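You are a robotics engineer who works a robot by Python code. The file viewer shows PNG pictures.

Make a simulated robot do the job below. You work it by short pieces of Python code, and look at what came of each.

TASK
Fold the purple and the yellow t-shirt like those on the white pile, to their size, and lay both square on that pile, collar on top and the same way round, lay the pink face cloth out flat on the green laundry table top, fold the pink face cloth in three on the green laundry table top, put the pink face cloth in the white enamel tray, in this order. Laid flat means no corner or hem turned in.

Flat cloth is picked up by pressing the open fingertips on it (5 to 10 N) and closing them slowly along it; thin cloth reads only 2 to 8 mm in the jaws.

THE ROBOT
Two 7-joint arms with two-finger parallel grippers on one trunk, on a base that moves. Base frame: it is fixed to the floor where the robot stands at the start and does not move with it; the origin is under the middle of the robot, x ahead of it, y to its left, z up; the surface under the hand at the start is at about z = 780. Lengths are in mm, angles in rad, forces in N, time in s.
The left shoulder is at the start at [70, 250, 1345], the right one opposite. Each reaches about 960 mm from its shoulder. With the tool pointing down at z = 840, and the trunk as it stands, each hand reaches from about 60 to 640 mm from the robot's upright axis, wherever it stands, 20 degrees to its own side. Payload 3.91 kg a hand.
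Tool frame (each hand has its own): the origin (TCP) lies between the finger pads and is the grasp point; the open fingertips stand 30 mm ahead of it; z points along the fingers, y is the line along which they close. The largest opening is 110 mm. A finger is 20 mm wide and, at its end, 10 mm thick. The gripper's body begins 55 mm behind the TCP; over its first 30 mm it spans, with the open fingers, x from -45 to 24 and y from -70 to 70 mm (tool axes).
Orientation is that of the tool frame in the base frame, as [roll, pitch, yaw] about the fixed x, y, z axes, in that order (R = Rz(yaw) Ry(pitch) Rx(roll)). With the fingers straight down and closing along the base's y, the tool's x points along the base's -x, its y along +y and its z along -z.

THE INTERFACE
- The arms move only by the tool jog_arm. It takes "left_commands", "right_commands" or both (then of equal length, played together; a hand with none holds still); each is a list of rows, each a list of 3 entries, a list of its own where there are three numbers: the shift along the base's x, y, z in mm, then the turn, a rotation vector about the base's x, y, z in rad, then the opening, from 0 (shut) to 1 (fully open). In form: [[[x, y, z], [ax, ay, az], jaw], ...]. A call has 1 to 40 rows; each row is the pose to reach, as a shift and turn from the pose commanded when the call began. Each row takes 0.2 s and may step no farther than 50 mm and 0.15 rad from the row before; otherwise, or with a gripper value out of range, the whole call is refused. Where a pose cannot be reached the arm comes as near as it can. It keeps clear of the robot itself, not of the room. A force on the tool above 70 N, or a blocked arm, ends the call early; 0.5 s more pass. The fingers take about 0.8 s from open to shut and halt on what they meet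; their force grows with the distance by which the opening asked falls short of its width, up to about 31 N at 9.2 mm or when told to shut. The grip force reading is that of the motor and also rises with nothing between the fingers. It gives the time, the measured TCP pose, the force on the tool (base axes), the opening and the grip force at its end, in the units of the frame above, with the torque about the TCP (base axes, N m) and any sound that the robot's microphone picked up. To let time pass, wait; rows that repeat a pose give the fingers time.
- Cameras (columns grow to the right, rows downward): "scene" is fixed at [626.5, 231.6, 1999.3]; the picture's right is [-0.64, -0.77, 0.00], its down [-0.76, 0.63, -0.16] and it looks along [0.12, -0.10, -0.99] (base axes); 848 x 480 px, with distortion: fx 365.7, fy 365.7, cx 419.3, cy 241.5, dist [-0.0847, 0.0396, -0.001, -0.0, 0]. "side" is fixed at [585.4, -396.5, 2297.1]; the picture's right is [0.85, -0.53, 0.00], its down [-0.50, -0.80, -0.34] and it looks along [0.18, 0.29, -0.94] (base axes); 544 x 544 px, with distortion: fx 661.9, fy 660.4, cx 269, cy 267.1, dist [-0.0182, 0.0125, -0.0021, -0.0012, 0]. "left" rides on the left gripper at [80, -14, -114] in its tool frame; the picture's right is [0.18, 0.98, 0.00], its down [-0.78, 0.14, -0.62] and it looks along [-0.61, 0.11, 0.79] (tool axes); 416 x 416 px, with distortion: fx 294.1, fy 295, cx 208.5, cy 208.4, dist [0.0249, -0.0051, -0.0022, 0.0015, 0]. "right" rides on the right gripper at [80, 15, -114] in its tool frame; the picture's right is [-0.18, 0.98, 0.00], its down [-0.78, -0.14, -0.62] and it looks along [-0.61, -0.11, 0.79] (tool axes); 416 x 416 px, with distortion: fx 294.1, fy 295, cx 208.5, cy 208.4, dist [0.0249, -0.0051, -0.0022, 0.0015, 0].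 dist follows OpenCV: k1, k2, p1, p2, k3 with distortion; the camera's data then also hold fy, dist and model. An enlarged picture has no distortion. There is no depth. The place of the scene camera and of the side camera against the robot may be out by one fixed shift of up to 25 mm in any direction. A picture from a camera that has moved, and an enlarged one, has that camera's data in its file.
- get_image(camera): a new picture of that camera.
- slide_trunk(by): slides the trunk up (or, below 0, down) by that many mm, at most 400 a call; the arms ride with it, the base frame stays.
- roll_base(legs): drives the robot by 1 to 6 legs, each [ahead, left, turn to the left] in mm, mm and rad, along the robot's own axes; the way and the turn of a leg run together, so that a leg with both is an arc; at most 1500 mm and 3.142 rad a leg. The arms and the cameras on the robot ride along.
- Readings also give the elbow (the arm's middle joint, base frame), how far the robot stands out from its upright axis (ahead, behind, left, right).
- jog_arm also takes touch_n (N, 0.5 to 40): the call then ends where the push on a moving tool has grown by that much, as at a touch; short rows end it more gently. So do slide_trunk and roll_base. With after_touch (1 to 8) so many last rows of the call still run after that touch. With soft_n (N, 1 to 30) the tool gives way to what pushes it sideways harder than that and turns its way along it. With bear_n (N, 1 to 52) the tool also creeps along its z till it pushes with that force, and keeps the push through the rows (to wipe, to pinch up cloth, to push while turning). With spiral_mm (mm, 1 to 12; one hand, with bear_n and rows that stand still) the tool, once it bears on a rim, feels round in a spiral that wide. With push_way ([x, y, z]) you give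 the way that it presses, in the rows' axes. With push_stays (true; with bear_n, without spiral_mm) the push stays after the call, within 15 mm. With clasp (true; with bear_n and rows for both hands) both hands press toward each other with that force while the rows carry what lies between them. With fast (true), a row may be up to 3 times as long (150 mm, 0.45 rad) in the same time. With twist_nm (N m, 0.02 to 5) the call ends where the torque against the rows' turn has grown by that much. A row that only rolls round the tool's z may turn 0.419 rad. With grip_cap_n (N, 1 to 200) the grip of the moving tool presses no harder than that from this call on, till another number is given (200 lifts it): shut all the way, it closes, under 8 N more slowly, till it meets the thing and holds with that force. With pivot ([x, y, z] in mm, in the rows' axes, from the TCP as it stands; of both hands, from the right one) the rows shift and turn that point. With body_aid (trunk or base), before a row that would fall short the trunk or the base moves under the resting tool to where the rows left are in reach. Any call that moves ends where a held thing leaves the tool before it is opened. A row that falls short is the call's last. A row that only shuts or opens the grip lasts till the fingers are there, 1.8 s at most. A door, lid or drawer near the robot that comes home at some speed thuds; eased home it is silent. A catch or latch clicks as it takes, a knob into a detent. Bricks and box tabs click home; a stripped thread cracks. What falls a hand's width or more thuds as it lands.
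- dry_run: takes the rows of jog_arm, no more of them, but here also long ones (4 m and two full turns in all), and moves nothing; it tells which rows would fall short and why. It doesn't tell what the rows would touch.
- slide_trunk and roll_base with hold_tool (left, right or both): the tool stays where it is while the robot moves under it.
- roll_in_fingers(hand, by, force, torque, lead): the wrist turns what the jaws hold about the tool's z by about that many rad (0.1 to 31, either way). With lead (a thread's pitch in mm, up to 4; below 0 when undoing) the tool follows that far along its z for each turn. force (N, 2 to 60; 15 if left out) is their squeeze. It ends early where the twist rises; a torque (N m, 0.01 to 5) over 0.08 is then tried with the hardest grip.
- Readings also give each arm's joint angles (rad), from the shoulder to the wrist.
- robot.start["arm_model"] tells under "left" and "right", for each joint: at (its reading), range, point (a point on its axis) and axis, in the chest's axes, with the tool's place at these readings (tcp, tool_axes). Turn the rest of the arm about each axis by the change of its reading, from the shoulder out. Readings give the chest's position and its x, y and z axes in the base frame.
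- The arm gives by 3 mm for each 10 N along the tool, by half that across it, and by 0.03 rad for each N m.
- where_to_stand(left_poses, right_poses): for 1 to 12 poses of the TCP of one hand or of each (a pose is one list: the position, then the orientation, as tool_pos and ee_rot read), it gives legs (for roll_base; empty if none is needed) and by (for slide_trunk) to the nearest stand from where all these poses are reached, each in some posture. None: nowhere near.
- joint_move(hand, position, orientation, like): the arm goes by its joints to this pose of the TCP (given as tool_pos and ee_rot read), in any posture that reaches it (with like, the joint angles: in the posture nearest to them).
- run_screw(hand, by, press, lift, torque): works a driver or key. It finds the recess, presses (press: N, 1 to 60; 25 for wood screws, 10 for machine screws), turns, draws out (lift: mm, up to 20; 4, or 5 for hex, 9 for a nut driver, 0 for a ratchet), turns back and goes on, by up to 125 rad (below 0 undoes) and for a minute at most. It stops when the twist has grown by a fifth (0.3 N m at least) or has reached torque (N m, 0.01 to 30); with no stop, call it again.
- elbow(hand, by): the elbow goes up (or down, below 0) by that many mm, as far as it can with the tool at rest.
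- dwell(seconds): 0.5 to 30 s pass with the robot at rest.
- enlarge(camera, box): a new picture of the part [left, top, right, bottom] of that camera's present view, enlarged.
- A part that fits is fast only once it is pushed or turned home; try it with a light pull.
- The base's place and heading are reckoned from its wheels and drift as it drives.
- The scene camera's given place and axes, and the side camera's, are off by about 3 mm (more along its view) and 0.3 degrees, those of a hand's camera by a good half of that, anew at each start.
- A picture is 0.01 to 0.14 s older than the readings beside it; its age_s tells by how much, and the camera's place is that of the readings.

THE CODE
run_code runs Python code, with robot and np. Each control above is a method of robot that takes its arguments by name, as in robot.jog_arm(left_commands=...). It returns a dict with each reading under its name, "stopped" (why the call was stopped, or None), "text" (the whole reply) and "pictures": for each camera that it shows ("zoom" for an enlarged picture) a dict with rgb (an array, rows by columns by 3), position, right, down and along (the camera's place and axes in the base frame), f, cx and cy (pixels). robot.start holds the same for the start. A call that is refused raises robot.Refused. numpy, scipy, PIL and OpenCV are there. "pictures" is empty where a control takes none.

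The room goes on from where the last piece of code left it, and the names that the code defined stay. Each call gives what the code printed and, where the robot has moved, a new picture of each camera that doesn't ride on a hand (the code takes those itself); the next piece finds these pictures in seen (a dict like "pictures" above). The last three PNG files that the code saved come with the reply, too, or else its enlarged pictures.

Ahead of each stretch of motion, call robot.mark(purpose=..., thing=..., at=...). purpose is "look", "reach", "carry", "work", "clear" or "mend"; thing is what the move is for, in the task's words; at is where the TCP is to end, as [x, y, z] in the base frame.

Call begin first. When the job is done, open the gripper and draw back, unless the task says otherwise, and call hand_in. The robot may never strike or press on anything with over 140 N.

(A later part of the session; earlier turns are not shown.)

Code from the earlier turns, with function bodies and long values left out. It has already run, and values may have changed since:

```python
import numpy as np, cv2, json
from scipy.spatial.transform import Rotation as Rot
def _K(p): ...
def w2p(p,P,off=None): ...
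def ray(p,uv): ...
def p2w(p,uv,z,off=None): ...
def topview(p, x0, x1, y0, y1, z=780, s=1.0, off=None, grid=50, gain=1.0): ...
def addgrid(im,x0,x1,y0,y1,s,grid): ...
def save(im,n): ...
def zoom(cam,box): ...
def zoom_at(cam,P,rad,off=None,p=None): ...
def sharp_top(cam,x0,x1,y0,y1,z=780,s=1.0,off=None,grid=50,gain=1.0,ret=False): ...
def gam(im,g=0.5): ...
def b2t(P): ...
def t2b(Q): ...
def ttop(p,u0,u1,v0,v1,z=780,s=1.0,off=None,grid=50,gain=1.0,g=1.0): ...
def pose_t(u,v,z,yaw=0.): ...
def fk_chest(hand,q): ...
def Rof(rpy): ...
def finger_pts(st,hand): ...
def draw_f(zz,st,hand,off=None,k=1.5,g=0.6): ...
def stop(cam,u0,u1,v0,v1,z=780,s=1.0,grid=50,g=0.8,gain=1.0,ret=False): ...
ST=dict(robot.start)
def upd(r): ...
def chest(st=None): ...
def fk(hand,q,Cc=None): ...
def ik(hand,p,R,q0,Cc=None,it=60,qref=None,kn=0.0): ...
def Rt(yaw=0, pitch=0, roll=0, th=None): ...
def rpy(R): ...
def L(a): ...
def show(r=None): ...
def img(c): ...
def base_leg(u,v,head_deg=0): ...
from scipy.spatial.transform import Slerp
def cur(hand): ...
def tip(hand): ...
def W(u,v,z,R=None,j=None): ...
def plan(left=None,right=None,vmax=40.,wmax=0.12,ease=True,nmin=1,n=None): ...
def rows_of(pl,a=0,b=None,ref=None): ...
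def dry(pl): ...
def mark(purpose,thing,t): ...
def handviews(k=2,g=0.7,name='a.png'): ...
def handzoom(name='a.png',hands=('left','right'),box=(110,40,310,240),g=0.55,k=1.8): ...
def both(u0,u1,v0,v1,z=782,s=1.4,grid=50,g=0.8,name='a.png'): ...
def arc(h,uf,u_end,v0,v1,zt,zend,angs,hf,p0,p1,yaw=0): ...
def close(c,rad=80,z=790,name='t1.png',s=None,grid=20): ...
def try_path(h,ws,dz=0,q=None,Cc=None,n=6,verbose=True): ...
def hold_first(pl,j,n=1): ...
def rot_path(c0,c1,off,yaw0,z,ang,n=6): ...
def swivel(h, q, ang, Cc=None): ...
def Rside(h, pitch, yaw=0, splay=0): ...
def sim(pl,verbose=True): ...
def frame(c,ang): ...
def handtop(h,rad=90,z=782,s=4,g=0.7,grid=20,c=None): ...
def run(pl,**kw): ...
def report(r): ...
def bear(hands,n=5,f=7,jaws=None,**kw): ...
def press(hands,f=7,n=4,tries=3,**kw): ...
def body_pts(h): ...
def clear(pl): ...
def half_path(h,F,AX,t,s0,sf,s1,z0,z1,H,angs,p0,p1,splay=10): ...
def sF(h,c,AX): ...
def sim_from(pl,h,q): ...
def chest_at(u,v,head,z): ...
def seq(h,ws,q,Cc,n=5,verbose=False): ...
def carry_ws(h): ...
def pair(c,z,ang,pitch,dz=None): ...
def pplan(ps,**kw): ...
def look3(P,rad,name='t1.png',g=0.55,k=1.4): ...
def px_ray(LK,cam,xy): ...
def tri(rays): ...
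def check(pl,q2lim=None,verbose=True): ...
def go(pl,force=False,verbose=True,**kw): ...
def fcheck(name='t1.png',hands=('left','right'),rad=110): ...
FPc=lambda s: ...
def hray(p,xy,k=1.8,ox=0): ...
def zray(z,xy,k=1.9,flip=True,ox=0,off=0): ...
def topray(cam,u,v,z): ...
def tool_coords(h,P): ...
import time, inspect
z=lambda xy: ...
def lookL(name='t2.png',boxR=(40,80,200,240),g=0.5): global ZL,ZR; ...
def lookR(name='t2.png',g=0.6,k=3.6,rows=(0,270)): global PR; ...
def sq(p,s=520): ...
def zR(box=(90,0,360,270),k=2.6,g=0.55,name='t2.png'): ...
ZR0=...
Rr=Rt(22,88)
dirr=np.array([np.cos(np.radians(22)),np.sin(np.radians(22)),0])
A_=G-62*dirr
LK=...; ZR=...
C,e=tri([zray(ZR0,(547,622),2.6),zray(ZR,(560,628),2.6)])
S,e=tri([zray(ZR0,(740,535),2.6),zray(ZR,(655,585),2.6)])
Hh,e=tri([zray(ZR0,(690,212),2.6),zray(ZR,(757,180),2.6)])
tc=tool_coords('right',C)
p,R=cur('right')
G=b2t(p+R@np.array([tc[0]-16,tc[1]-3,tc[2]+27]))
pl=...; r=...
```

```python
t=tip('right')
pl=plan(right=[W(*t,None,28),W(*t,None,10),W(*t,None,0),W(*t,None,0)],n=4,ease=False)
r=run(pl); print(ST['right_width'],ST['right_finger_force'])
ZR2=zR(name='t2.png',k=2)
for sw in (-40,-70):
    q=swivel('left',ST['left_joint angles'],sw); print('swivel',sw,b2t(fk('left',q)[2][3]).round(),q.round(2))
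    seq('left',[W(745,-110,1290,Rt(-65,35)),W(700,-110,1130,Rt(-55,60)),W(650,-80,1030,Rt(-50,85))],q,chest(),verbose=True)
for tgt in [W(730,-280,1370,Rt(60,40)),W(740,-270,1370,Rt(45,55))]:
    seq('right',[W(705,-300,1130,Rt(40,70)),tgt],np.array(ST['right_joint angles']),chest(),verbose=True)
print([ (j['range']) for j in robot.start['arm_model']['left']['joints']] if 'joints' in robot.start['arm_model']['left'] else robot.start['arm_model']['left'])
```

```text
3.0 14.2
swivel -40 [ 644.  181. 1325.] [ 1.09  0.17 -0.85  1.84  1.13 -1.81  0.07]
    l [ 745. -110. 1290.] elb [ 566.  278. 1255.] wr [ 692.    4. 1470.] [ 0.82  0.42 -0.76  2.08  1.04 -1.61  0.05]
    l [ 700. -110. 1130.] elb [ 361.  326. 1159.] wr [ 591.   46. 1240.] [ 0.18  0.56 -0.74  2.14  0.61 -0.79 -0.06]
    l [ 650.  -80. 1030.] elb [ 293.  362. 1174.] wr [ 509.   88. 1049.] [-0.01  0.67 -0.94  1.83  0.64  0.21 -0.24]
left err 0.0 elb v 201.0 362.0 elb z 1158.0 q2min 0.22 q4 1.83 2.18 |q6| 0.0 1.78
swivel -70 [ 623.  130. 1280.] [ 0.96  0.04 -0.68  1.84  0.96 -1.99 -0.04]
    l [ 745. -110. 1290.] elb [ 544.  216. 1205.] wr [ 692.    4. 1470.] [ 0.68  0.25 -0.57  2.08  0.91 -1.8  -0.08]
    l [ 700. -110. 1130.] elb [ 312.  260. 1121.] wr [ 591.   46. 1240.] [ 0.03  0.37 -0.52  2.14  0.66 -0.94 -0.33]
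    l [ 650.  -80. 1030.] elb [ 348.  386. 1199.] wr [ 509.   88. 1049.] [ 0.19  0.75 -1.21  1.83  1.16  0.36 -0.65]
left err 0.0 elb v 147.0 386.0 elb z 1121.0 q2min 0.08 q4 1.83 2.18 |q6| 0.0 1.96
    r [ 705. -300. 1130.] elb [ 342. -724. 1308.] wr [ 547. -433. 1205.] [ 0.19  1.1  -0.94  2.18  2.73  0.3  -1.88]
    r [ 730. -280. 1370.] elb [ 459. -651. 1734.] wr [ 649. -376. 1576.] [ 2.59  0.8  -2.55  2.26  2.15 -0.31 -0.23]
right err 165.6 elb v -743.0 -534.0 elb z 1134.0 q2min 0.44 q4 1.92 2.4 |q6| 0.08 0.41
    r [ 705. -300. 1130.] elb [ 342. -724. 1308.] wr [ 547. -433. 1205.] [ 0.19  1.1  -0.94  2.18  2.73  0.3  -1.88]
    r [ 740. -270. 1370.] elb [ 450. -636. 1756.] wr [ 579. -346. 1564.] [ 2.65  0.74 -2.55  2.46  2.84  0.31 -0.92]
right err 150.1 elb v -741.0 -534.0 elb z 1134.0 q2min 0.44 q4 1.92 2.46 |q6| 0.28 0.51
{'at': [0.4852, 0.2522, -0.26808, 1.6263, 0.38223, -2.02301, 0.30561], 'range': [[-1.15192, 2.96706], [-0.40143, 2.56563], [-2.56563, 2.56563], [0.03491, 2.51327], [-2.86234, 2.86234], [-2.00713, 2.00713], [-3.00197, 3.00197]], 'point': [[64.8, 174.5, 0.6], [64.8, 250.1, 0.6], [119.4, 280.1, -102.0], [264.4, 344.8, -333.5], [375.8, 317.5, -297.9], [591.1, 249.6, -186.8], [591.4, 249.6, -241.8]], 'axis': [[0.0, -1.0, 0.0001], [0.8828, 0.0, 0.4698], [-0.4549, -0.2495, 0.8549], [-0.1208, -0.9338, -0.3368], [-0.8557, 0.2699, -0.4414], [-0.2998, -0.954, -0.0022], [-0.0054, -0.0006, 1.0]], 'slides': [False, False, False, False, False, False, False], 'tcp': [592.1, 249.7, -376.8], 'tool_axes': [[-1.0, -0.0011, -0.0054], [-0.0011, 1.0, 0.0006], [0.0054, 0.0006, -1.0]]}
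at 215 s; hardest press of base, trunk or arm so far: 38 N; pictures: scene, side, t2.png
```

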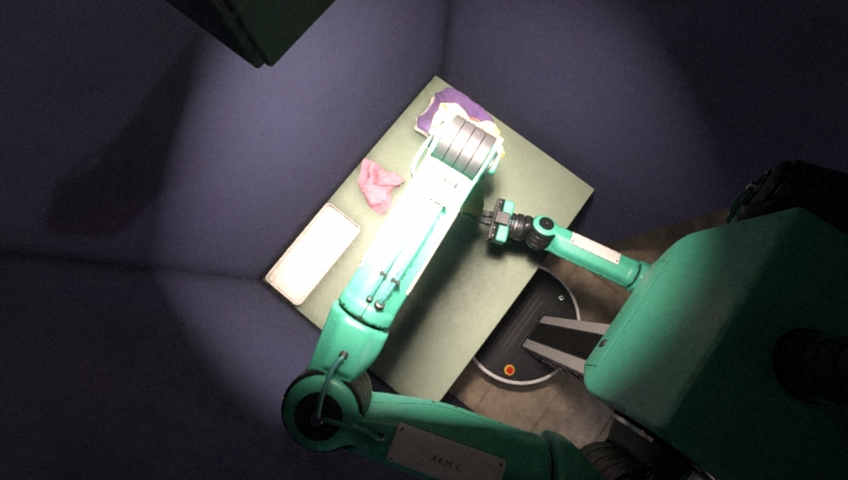

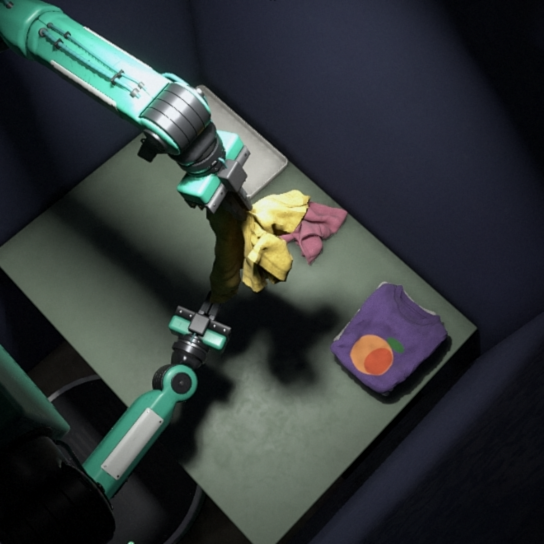

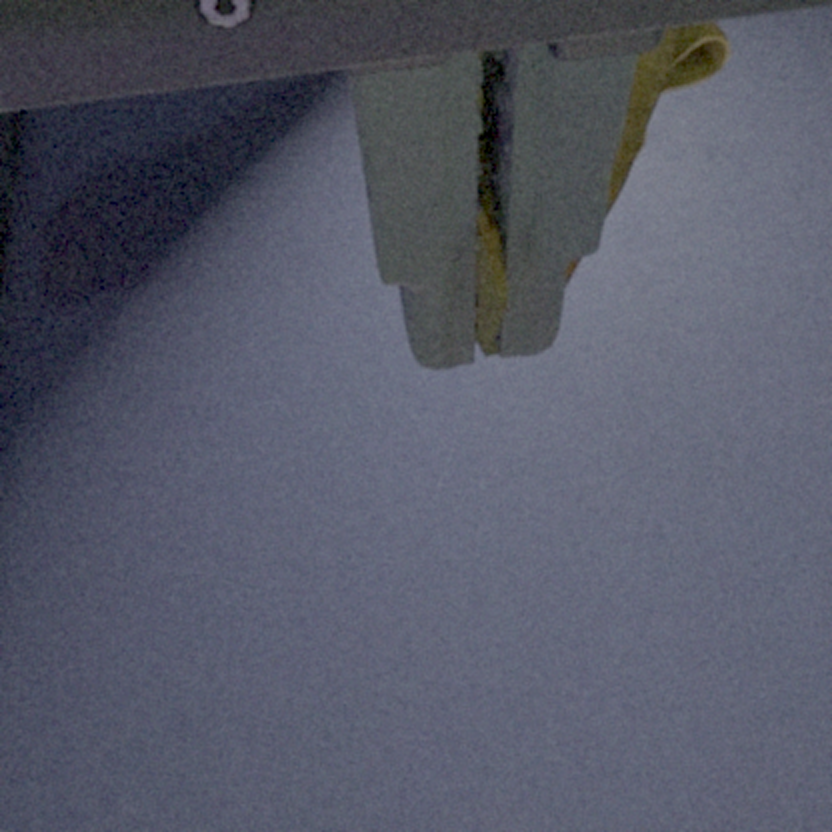

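```python
qr=np.array(ST['right_joint angles'])
for ws in ([W(715,-205,1050,Rt(50,75)),W(735,-290,1170,Rt(50,55)),W(760,-270,1350,Rt(45,55))],
           [W(725,-200,1050,Rt(45,65)),W(745,-300,1170,Rt(40,50)),W(760,-280,1350,Rt(35,55))],
           [W(725,-200,1050,Rt(45,65)),W(745,-300,1170,Rt(30,55)),W(760,-290,1360,Rt(25,65))]):
    seq('right',ws,qr,chest(),n=12,verbose=True)
for sw in (-40,-60):
    q=swivel('left',ST['left_joint angles'],sw); print('swivel',sw,b2t(fk('left',q)[2][3]).round(),q.round(2))
    seq('left',[W(760,-150,1330,Rt(-62,28)),W(745,-120,1240,Rt(-40,40)),W(700,-150,1110,Rt(-30,50))],q,chest(),n=10,verbose=True)
```

```text
r [ 715. -205. 1050.] elb [ 364. -650. 1216.] wr [ 578. -368. 1107.] [ 0.21  0.8  -1.01  1.89  2.3   0.08 -1.67]
    r [ 735. -290. 1170.] elb [ 514. -707. 1517.] wr [ 619. -428. 1296.] [ 1.72  1.02 -2.42  2.19  2.84  0.33 -1.43]
    r [ 760. -270. 1350.] elb [ 479. -636. 1736.] wr [ 612. -351. 1539.] [ 2.53  0.74 -2.55  2.38  2.84  0.31 -0.94]
right err 132.2 elb v -717.0 -371.0 elb z 1115.0 q2min 0.0 q4 1.83 2.38 |q6| 0.06 0.36
    r [ 725. -200. 1050.] elb [ 423. -658. 1247.] wr [ 584. -341. 1143.] [ 0.45  0.84 -1.27  1.97  2.84  0.38 -2.04]
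    r [ 745. -300. 1170.] elb [ 555. -667. 1573.] wr [ 625. -394. 1332.] [ 1.91  0.85 -2.55  2.24  2.84  0.54 -1.23]
    r [ 760. -280. 1350.] elb [ 476. -614. 1760.] wr [ 575. -332. 1541.] [ 2.58  0.67 -2.55  2.48  2.84  0.53 -0.88]
right err 166.6 elb v -690.0 -389.0 elb z 1116.0 q2min 0.05 q4 1.83 2.48 |q6| 0.08 0.58
    r [ 725. -200. 1050.] elb [ 423. -658. 1247.] wr [ 584. -341. 1143.] [ 0.45  0.84 -1.27  1.97  2.84  0.38 -2.04]
    r [ 745. -300. 1170.] elb [ 563. -665. 1543.] wr [ 592. -387. 1300.] [ 1.8   0.85 -2.55  2.28  2.84  0.8  -1.14]
    r [ 760. -290. 1360.] elb [ 502. -650. 1698.] wr [ 575. -353. 1488.] [ 2.39  0.79 -2.55  2.49  2.84  0.87 -1.  ]
right err 123.3 elb v -696.0 -389.0 elb z 1116.0 q2min 0.05 q4 1.83 2.49 |q6| 0.08 0.87
swivel -40 [ 644.  181. 1325.] [ 1.09  0.17 -0.85  1.84  1.13 -1.81  0.07]
    l [ 760. -150. 1330.] elb [ 620.  220. 1297.] wr [ 712.  -59. 1524.] [ 1.    0.27 -0.82  1.96  1.05 -1.77  0.19]
    l [ 745. -120. 1240.] elb [ 532.  269. 1215.] wr [ 637.  -29. 1409.] [ 0.68  0.4  -0.88  2.18  0.59 -1.54  0.48]
    l [ 700. -150. 1110.] elb [ 419.  262. 1145.] wr [ 554.  -66. 1251.] [ 0.34  0.39 -1.06  2.12 -0.03 -1.22  0.69]
left err 0.0 elb v 185.0 270.0 elb z 1145.0 q2min 0.18 q4 1.85 2.19 |q6| 1.22 1.81
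swivel -60 [ 623.  130. 1280.] [ 0.96  0.04 -0.68  1.84  0.96 -1.99 -0.04]
    l [ 760. -150. 1330.] elb [ 599.  163. 1250.] wr [ 712.  -59. 1524.] [ 0.86  0.12 -0.64  1.96  0.88 -1.95  0.06]
    l [ 745. -120. 1240.] elb [ 494.  212. 1166.] wr [ 637.  -29. 1409.] [ 0.52  0.25 -0.69  2.18  0.48 -1.66  0.28]
    l [ 700. -150. 1110.] elb [ 359.  218. 1114.] wr [ 554.  -66. 1251.] [ 0.16  0.27 -0.86  2.12 -0.05 -1.21  0.45]
left err 0.0 elb v 133.0 220.0 elb z 1114.0 q2min 0.04 q4 1.85 2.19 |q6| 1.21 1.98
at 215 s; hardest press of base, trunk or arm so far: 38 N; pictures: none, as the robot has not moved
```

```python
for ws in ([W(705,-200,1050,Rt(58,92)),W(725,-280,1150,Rt(60,70)),W(755,-270,1350,Rt(50,55))],
           [W(705,-190,1060,Rt(55,95)),W(735,-270,1170,Rt(55,80)),W(765,-265,1360,Rt(45,65))],
           [W(705,-190,1060,Rt(55,95)),W(735,-270,1170,Rt(62,75)),W(750,-250,1360,Rt(60,50))]):
    seq('right',ws,qr,chest(),n=12,verbose=True)
```

```text
r [ 705. -200. 1050.] elb [ 239. -485. 1116.] wr [ 589. -387. 1042.] [-0.19  0.29 -0.25  1.68  2.01 -0.75 -1.83]
    r [ 725. -280. 1150.] elb [ 312. -662. 1219.] wr [ 622. -459. 1225.] [-0.    0.82 -0.4   2.04  1.53 -0.59 -0.85]
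    r [ 755. -270. 1350.] elb [ 460. -658. 1270.] wr [ 639. -408. 1476.] [ 0.56  0.81 -0.41  2.3   1.12 -1.23  0.12]
right err 0.0 elb v -674.0 -351.0 elb z 1113.0 q2min -0.05 q4 1.68 2.3 |q6| 0.24 1.23
    r [ 705. -190. 1060.] elb [ 227. -460. 1111.] wr [ 579. -370. 1041.] [-0.22  0.22 -0.23  1.69  2.03 -0.73 -1.88]
    r [ 735. -270. 1170.] elb [ 292. -635. 1193.] wr [ 611. -448. 1208.] [-0.07  0.72 -0.34  2.04  1.64 -0.47 -1.01]
    r [ 765. -265. 1360.] elb [ 437. -632. 1227.] wr [ 624. -406. 1453.] [ 0.42  0.72 -0.31  2.34  0.96 -1.13  0.13]
right err 0.0 elb v -654.0 -346.0 elb z 1111.0 q2min -0.07 q4 1.69 2.34 |q6| 0.25 1.13
    r [ 705. -190. 1060.] elb [ 227. -460. 1111.] wr [ 579. -370. 1041.] [-0.22  0.22 -0.23  1.69  2.03 -0.73 -1.88]
    r [ 735. -270. 1170.] elb [ 318. -648. 1205.] wr [ 635. -458. 1227.] [ 0.02  0.77 -0.37  2.02  1.66 -0.62 -0.99]
    r [ 750. -250. 1360.] elb [ 496. -655. 1299.] wr [ 666. -396. 1501.] [ 0.73  0.81 -0.52  2.23  1.3  -1.29  0.01]
right err 0.0 elb v -674.0 -346.0 elb z 1111.0 q2min -0.07 q4 1.69 2.24 |q6| 0.25 1.29
at 215 s; hardest press of base, trunk or arm so far: 38 N; pictures: none, as the robot has not moved
```

```python
def evalp(h,ws,q,Cc,n=8):
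    p0,R0_,_,_=fk(h,q,Cc); E=[];Q=[];er=0
    for (t,R,j) in ws:
        p1=t2b(t)-30*R[:,2]; sl=Slerp([0,1],Rot.from_matrix([R0_,R]))
        for a in np.linspace(0,1,n+1)[1:]:
            q,e1,e2,pts=ik(h,p0+(p1-p0)*a,sl(a).as_matrix(),q,Cc,it=12); E.append(b2t(pts));Q.append(q); er=max(er,e1,e2*300)
        p0,R0_=p1,R
    return np.array(E),np.array(Q),er
rng=np.random.default_rng(0); Cc=chest(); res=[]
t0=time.time()
while time.time()-t0<50:
    x=np.array([rng.uniform(660,760),rng.uniform(-260,-170),rng.uniform(1030,1120),rng.uniform(35,75),rng.uniform(85,115),
                rng.uniform(680,790),rng.uniform(-290,-190),rng.uniform(1150,1280),rng.uniform(30,80),rng.uniform(60,110),
                rng.uniform(700,780),rng.uniform(-260,-170),1350,rng.uniform(20,80),rng.uniform(45,80)])
    ws=[W(*x[i:i+3],Rt(*x[i+3:i+5])) for i in (0,5,10)]
    E,Q,er=evalp('right',ws,qr,Cc,6)
    res.append((E[:,3,1].min()-10*er,er,x,Q[-1],E[-1,3]))
res.sort(key=lambda a:-a[0]); print(len(res))
for a in res[:8]: print(round(a[0]),round(a[1],1),a[2].round().tolist(),a[3].round(2),a[4].round())
```

```text
2994
-431 0.0 [682.0, -195.0, 1033.0, 36.0, 95.0, 740.0, -208.0, 1274.0, 33.0, 70.0, 748.0, -214.0, 1350.0, 48.0, 75.0] [ 0.19 -0.1   0.05  2.37  0.77 -1.49 -0.5 ] [ 384. -334. 1110.]
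-451 0.1 [670.0, -192.0, 1044.0, 40.0, 109.0, 711.0, -221.0, 1169.0, 30.0, 60.0, 770.0, -206.0, 1350.0, 44.0, 51.0] [ 0.47 -0.18 -0.05  2.28  0.42 -1.99 -0.36] [ 486. -301. 1156.]
-451 0.0 [742.0, -247.0, 1072.0, 36.0, 114.0, 687.0, -201.0, 1264.0, 31.0, 81.0, 742.0, -183.0, 1350.0, 54.0, 69.0] [ 0.28 -0.07 -0.04  2.34  0.77 -1.63 -0.43] [ 420. -344. 1120.]
-452 0.0 [663.0, -249.0, 1032.0, 36.0, 102.0, 762.0, -208.0, 1184.0, 30.0, 68.0, 729.0, -254.0, 1350.0, 50.0, 57.0] [ 0.37  0.01  0.08  2.39  0.78 -1.91 -0.33] [ 456. -379. 1132.]
-454 0.0 [681.0, -259.0, 1040.0, 45.0, 113.0, 720.0, -215.0, 1155.0, 32.0, 98.0, 760.0, -240.0, 1350.0, 44.0, 74.0] [ 0.21  0.15 -0.03  2.37  0.8  -1.34 -0.29] [ 392. -435. 1115.]
-455 0.0 [753.0, -191.0, 1051.0, 38.0, 100.0, 718.0, -197.0, 1254.0, 32.0, 92.0, 719.0, -194.0, 1350.0, 68.0, 56.0] [ 0.46  0.16 -0.12  2.27  1.05 -1.8  -0.32] [ 484. -433. 1151.]
-457 0.0 [682.0, -175.0, 1073.0, 36.0, 112.0, 749.0, -198.0, 1217.0, 32.0, 77.0, 708.0, -242.0, 1350.0, 79.0, 56.0] [ 0.46  0.21  0.03  2.2   1.31 -1.91 -0.48] [ 483. -456. 1156.]
-464 0.0 [716.0, -212.0, 1112.0, 38.0, 101.0, 786.0, -215.0, 1169.0, 33.0, 61.0, 740.0, -217.0, 1350.0, 62.0, 80.0] [ 0.21  0.12  0.05  2.26  1.19 -1.39 -0.57] [ 394. -422. 1113.]
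at 215 s; hardest press of base, trunk or arm so far: 38 N; pictures: none, as the robot has not moved
```

```python
wsR=[W(695,-205,1045,Rt(40,97)),W(730,-218,1220,Rt(35,82)),W(745,-232,1350,Rt(55,66))]
wsL=[W(770,-140,1330,Rt(-58,28)),W(765,-85,1230,Rt(-35,40)),W(720,-95,1120,Rt(-28,52))]
for i in range(6):
    E,Q,er=evalp('right',wsR,qr+rng.normal(0,0.02,7)*(i>0),Cc,12); print(E[:,3,1].min().round(),np.abs(Q[:,5]).min().round(2),Q[-1].round(2),round(er,1))
mark('work','yellow t-shirt',[745,-232,1350])
r=upd(robot.elbow(hand='left',by=-215)); report(r); show()
pl=plan(left=wsL,right=wsR,vmax=30,wmax=0.1); print(check(pl)); dry(pl)
```

```text
-529.0 0.13 [ 0.32  0.26 -0.06  2.32  1.   -1.49 -0.28] 0.0
-520.0 0.16 [ 0.32  0.26 -0.06  2.32  1.   -1.49 -0.27] 0.0
-520.0 0.16 [ 0.32  0.27 -0.06  2.32  1.   -1.49 -0.27] 0.0
-528.0 0.14 [ 0.32  0.26 -0.06  2.32  1.   -1.49 -0.28] 0.0
-530.0 0.13 [ 0.32  0.26 -0.06  2.32  1.   -1.5  -0.28] 0.0
-524.0 0.15 [ 0.32  0.26 -0.06  2.32  1.   -1.49 -0.28] 0.0
L tip [ 762.2 -189.1 1350. ] z [ 0.13 -0.4  -0.9 ] y [0.95 0.31 0.  ] w 7.4 F [ 0.1 -0.2 -0.5] g 6.8 elb [ 630.  143. 1289.] q [ 0.99  0.07 -0.72  1.84  1.   -1.94 -0.01]
R tip [ 716.7 -173.8 1045.1] z [ 0.93  0.38 -0.04] y [-0.38  0.93 -0.  ] w 3.0 F [0.2 0.7 1.2] g 13.1 elb [ 154. -328. 1125.] q [-0.4  -0.11 -0.21  1.81  1.83 -0.22 -2.04]
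t 216.9 base [ 221. -123.] 0.3 chest z 1496.9 stopped None
 sim left n 18 err [0.02 0.  ] elbow v 146.0 266.0 z 1129.0 wrist u< 726.0 v -96.0 -3.0 q2min 0.08 q4min 1.85 |q6| 1.15 1.94 qend [ 0.15  0.39 -0.79  2.19  0.02 -1.15  0.47]
 sim right n 18 err [0.02 0.  ] elbow v -513.0 -332.0 z 1099.0 wrist u< 626.0 v -397.0 -265.0 q2min -0.1 q4min 1.72 |q6| 0.19 1.52 qend [ 0.31  0.24 -0.05  2.33  0.99 -1.52 -0.28]
  arms min axis distance 246.0
  body left zmin 1123.0 u< 832.0 v -211.0 67.0 []
  body right zmin 930.0 u< 768.0 v -469.0 -147.0 []
True
 dry: every row is in reach
at 217 s; hardest press of base, trunk or arm so far: 38 N; pictures: scene, side
```

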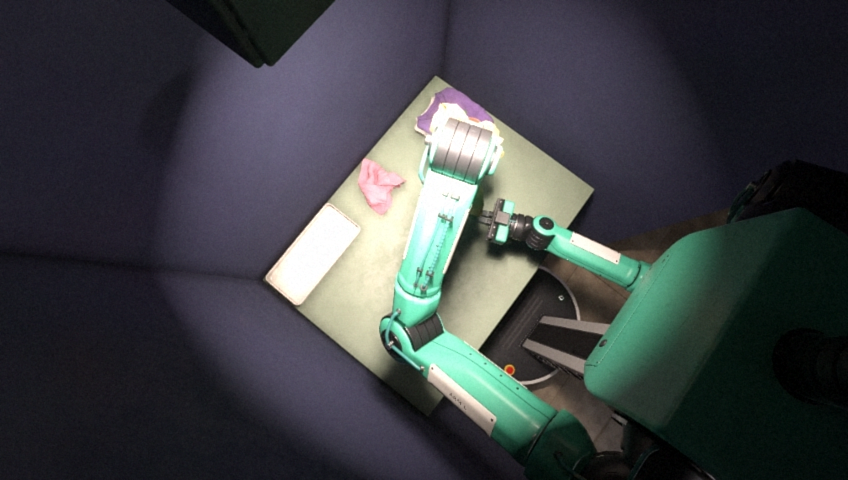

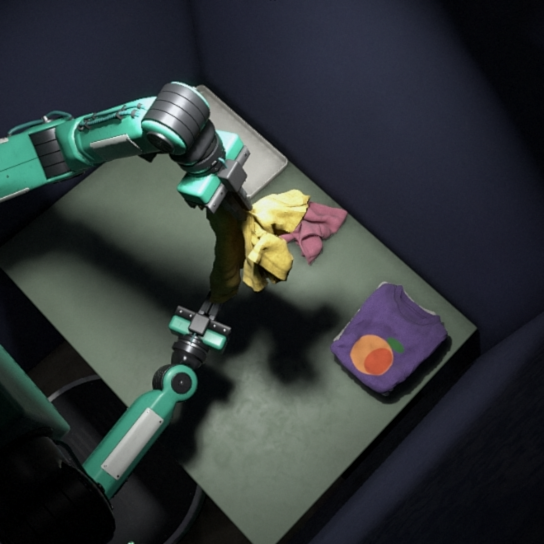

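```python
pl=plan(left=wsL[:2],right=wsR[:2],vmax=30,wmax=0.1)
r=go(pl)
if r and b2t(np.array(ST['right_elbow']))[1]>-500 and ST['right_joint angles'][5]<0:
    pl=plan(left=wsL[2:],right=wsR[2:],vmax=30,wmax=0.1); r=go(pl)
time.sleep(1.5)
LK=look3(np.array([740,-170,1150.]),230,'t1.png',g=0.7); handviews(1.9,0.7,'t2.png')
```

```text
sim left n 12 err [0.02 0.  ] elbow v 146.0 248.0 z 1176.0 wrist u< 726.0 v -95.0 -4.0 q2min 0.08 q4min 1.85 |q6| 1.61 1.94 qend [ 0.53  0.34 -0.69  2.18  0.49 -1.61  0.35]
 sim right n 12 err [0.02 0.  ] elbow v -491.0 -332.0 z 1105.0 wrist u< 548.0 v -348.0 -266.0 q2min -0.1 q4min 1.73 |q6| 0.25 0.75 qend [-0.25  0.04 -0.12  2.29  0.73 -0.75 -0.64]
  arms min axis distance 253.0
  body left zmin 1266.0 u< 832.0 v -211.0 66.0 []
  body right zmin 933.0 u< 706.0 v -421.0 -147.0 []
 dry: every row is in reach
  >> ['the left forearm leant on something, up to 14 N']
L tip [ 764.7  -88.5 1230.1] z [ 0.52 -0.36 -0.77] y [0.57 0.82 0.  ] w 7.1 F [-0.2  0.   0.1] g 6.3 elb [ 530.  304. 1234.] q [ 0.71  0.5  -0.9   2.18  0.6  -1.5   0.57]
R tip [ 730.  -217.7 1220.3] z [ 0.81  0.57 -0.13] y [-0.57  0.82  0.  ] w 3.0 F [0.4 0.2 0.8] g 13.5 elb [ 210. -388. 1106.] q [-0.26  0.04 -0.13  2.29  0.72 -0.74 -0.64]
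t 221.5 base [ 221. -123.] 0.3 chest z 1496.9 stopped None
 sim left n 6 err [0.01 0.  ] elbow v 304.0 316.0 z 1172.0 wrist u< 636.0 v -14.0 -9.0 q2min 0.51 q4min 2.19 |q6| 1.14 1.46 qend [ 0.35  0.55 -1.02  2.19  0.02 -1.14  0.75]
 sim right n 6 err [0.02 0.  ] elbow v -471.0 -397.0 z 1099.0 wrist u< 626.0 v -397.0 -349.0 q2min 0.05 q4min 2.31 |q6| 0.83 1.51 qend [ 0.32  0.24 -0.06  2.34  0.98 -1.51 -0.27]
  arms min axis distance 241.0
  body left zmin 1123.0 u< 782.0 v -138.0 60.0 ['elbow-wall']
  body right zmin 1158.0 u< 768.0 v -469.0 -209.0 []
 dry: every row is in reach
NOT RUN
at 223 s; hardest press of base, trunk or arm so far: 38 N; pictures: scene, side, t1.png, t2.png
```

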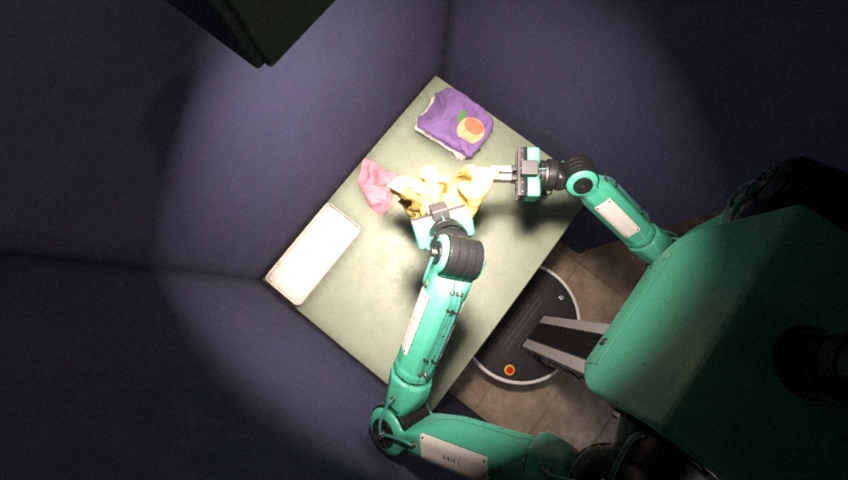

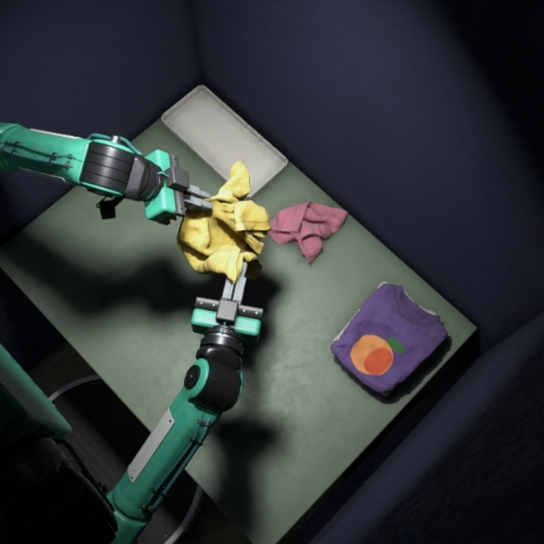

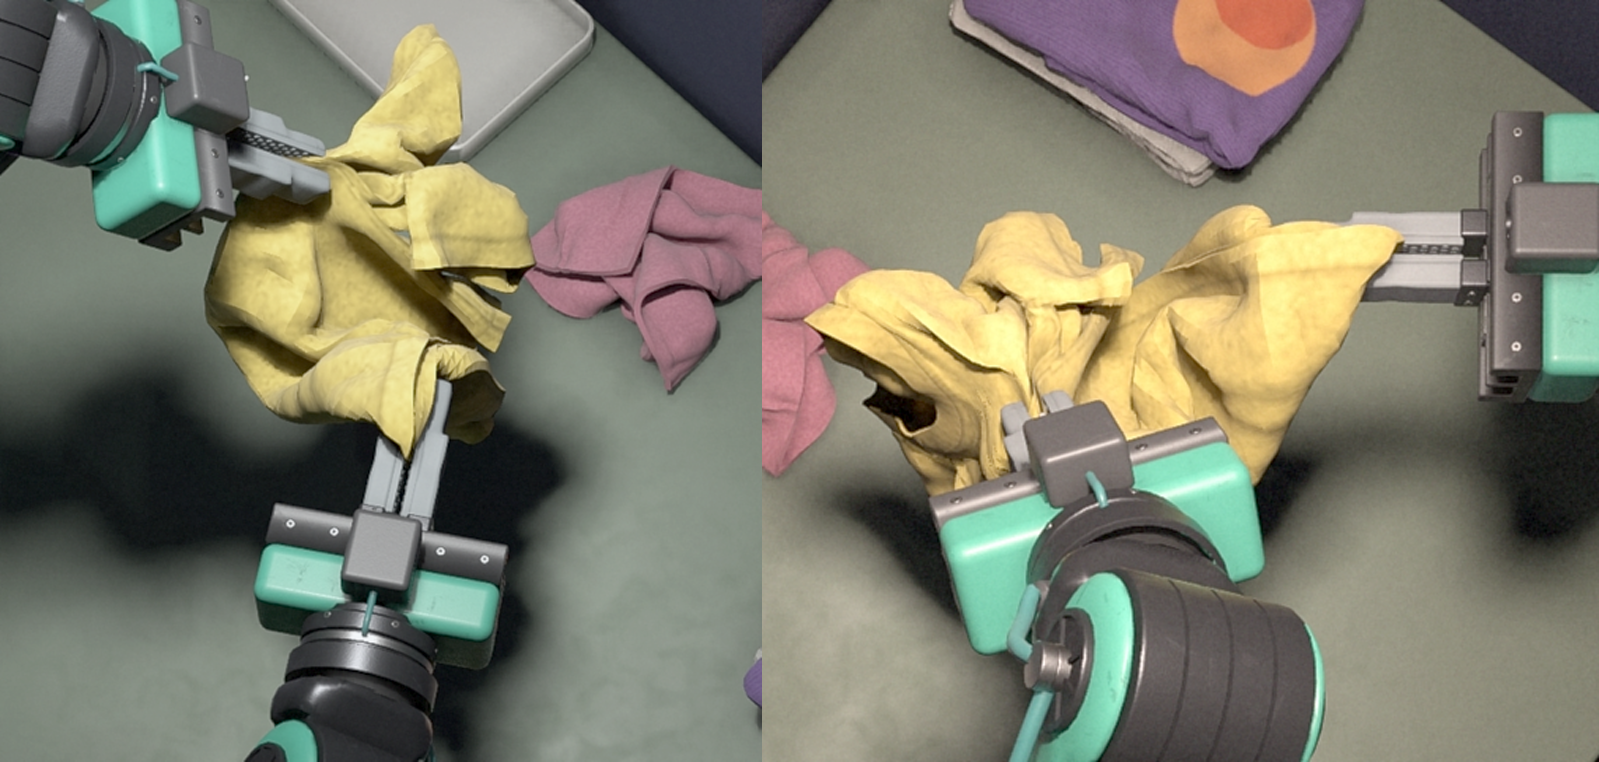

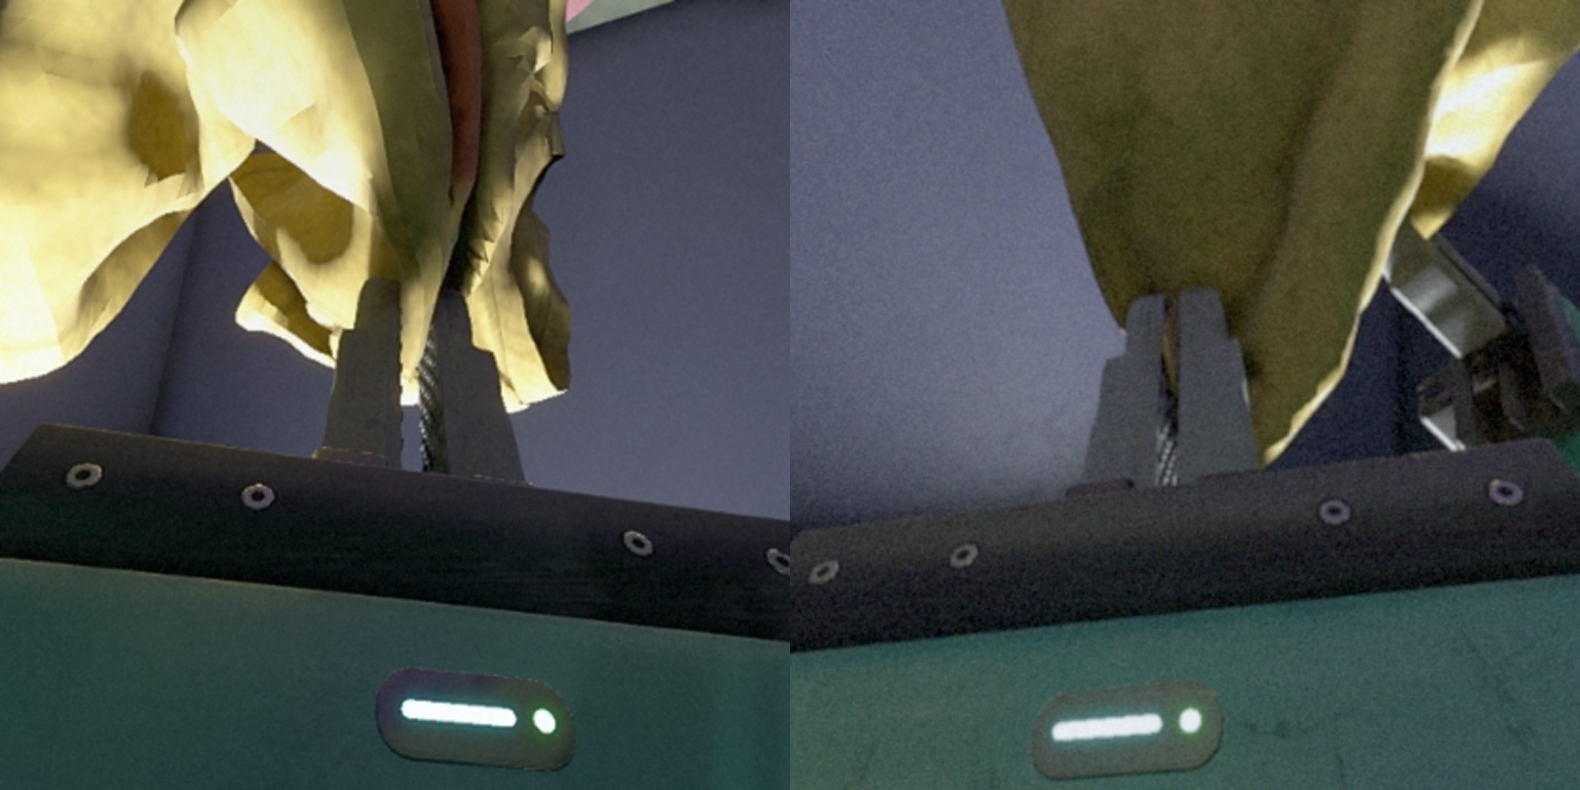

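```python
mark('mend','left elbow off the wall',tip('left'))
r=upd(robot.elbow(hand='left',by=-85)); report(r); show()
mark('work','yellow t-shirt',[745,-232,1350])
pl=plan(left=[W(730,-125,1110,Rt(-24,50))],right=wsR[2:],vmax=30,wmax=0.1); r=go(pl)
time.sleep(1.5)
LK=look3(np.array([740,-170,1150.]),230,'t1.png',g=0.7); handviews(1.9,0.7,'t2.png')
```

```text
>> ['the left forearm leant on something, up to 12 N']
L tip [ 764.6  -85.8 1230.4] z [ 0.52 -0.37 -0.77] y [ 0.57  0.82 -0.  ] w 7.1 F [-0.6 -0.3  0.3] g 5.9 elb [ 467.  197. 1147.] q [ 0.43  0.2  -0.56  2.17  0.4  -1.7   0.19]
R tip [ 729.6 -215.3 1220.6] z [ 0.81  0.57 -0.13] y [-0.57  0.82 -0.  ] w 3.0 F [-0.4  0.7  0.5] g 13.5 elb [ 211. -389. 1106.] q [-0.26  0.04 -0.13  2.28  0.72 -0.74 -0.64]
t 224.5 base [ 221. -123.] 0.3 chest z 1497.5 stopped None
 sim left n 6 err [0.01 0.  ] elbow v 187.0 197.0 z 1105.0 wrist u< 637.0 v -57.0 -10.0 q2min 0.19 q4min 2.1 |q6| 1.22 1.65 qend [ 0.09  0.19 -0.72  2.1  -0.1  -1.22  0.38]
 sim right n 6 err [0.02 0.  ] elbow v -472.0 -395.0 z 1100.0 wrist u< 625.0 v -396.0 -347.0 q2min 0.05 q4min 2.31 |q6| 0.83 1.51 qend [ 0.31  0.25 -0.05  2.33  0.99 -1.51 -0.28]
  arms min axis distance 231.0
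  body left zmin 1119.0 u< 783.0 v -174.0 60.0 []
  body right zmin 1159.0 u< 768.0 v -469.0 -207.0 []
 dry: every row is in reach
L tip [ 729.3 -125.7 1111.2] z [ 0.7  -0.31 -0.64] y [ 0.41  0.91 -0.  ] w 7.4 F [ 0.  -1.3  4.7] g 7.0 elb [ 335.  187. 1104.] q [ 0.08  0.19 -0.72  2.11 -0.1  -1.21  0.38]
R tip [ 745.2 -232.1 1349.1] z [ 0.52  0.75 -0.41] y [-0.82  0.57 -0.  ] w 3.2 F [-0.4  1.2 -4.2] g 13.8 elb [ 433. -473. 1135.] q [ 0.32  0.25 -0.06  2.34  0.99 -1.51 -0.27]
t 226.3 base [ 221. -123.] 0.3 chest z 1496.6 stopped None
at 229 s; hardest press of base, trunk or arm so far: 38 N; pictures: scene, side, t1.png, t2.png
```

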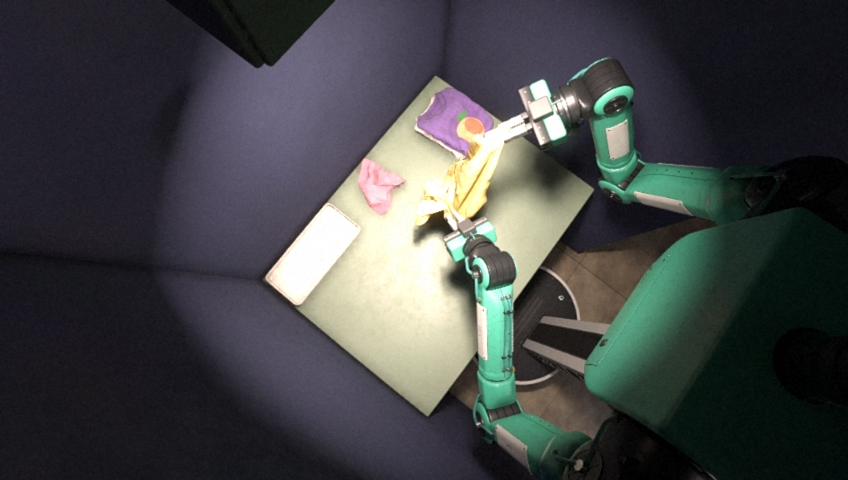

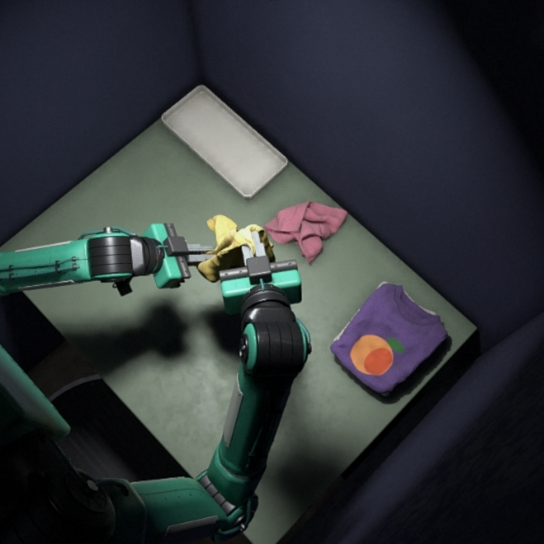

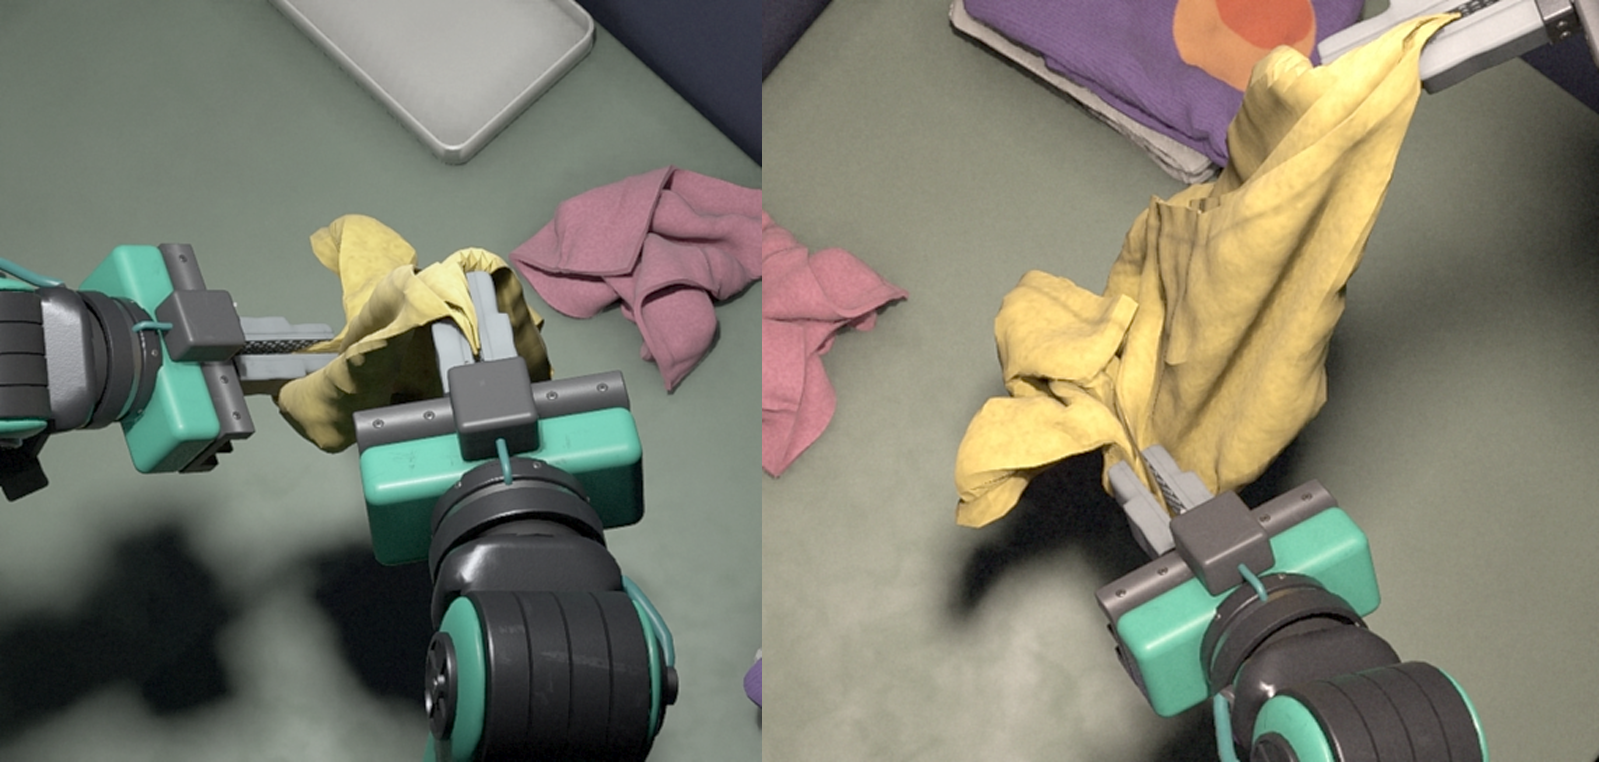

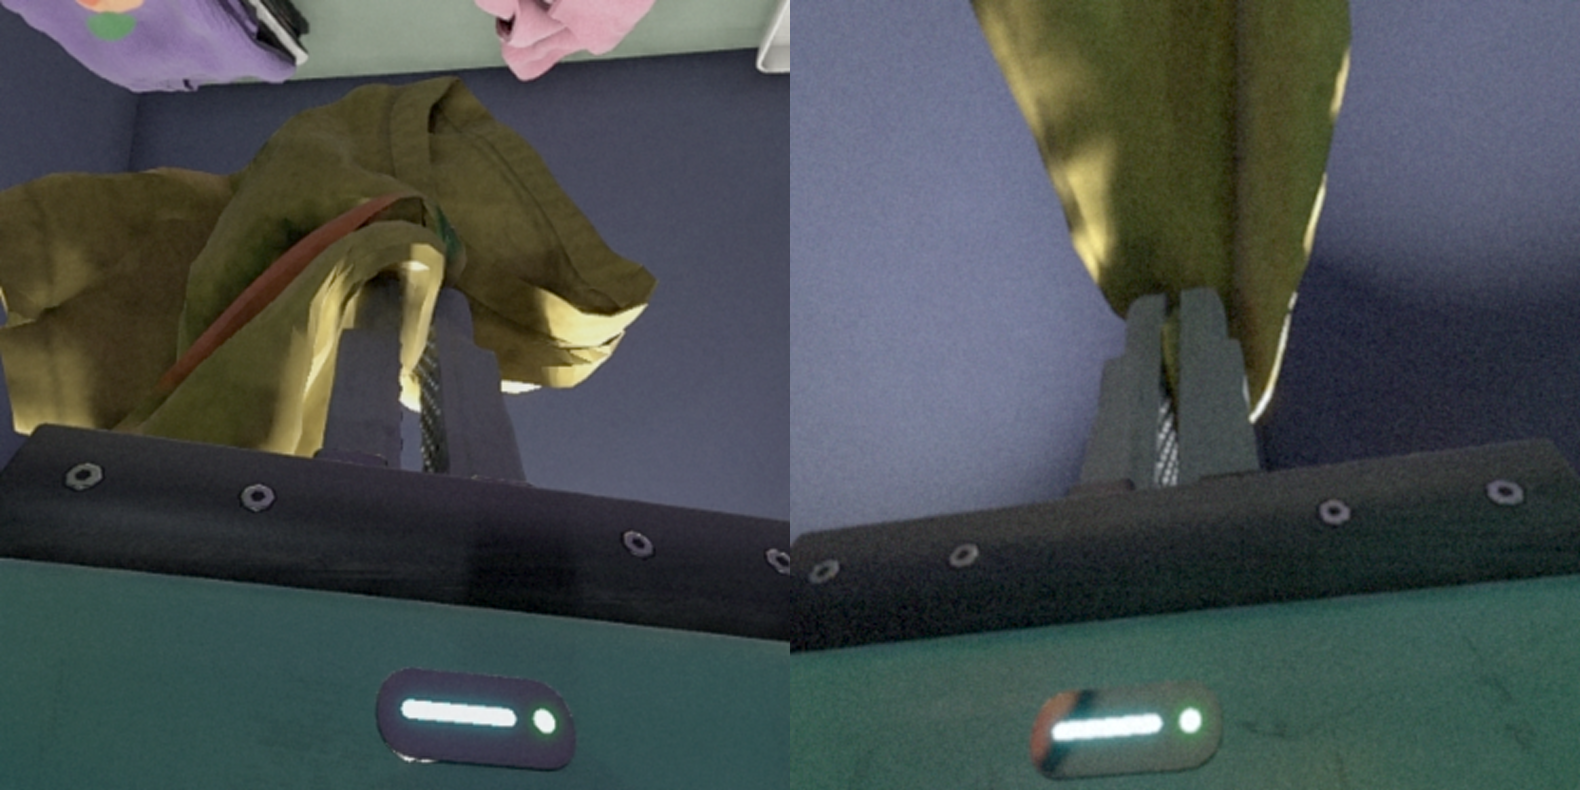

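```python
t=tip('left'); 
pl=plan(left=[W(*(t+[0,-2,4]),None,30),W(*(t+[-25,10,12]),None,60),W(640,-105,1080,Rt(-32,60),85),W(600,-115,1030,Rt(-36,70),95)],vmax=30)
mark('clear','yellow t-shirt',[577,-98,1040])
r=go(pl)
def zL(box=(56,0,326,270),k=2.6,g=0.55,name='t2.png'):
    z_=zoom('left',box); save(cv2.resize(gam(z_['rgb'],g),None,fx=k,fy=k,interpolation=cv2.INTER_CUBIC)[::-1,::-1],name); return z_
time.sleep(3)
LK=look3(np.array([745,-220,1100.]),230,'t1.png',g=0.7); ZL0=zL()
```

```text
sim left n 9 err [0.02 0.  ] elbow v 184.0 276.0 z 1104.0 wrist u< 570.0 v -59.0 6.0 q2min 0.18 q4min 2.06 |q6| 0.34 1.25 qend [-0.36  0.4  -0.71  2.06 -0.41 -0.34  0.48]
  body left zmin 984.0 u< 724.0 v -176.0 79.0 []
 dry: every row is in reach
L tip [ 600.  -114.  1028.9] z [ 0.76 -0.55 -0.34] y [0.58 0.81 0.  ] w 95.9 F [-0.2 -0.2  0.8] g 0.1 elb [ 164.  262. 1142.] q [-0.37  0.39 -0.7   2.05 -0.4  -0.34  0.46]
R tip [ 745.1 -232.2 1349.6] z [ 0.53  0.75 -0.41] y [-0.82  0.58 -0.  ] w 3.0 F [0.4 0.5 0.3] g 13.1 elb [ 432. -473. 1135.] q [ 0.31  0.25 -0.05  2.34  0.99 -1.51 -0.27]
t 231.4 base [ 221. -123.] 0.3 chest z 1496.8 stopped None
at 235 s; hardest press of base, trunk or arm so far: 38 N; pictures: scene, side, t1.png, t2.png
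```

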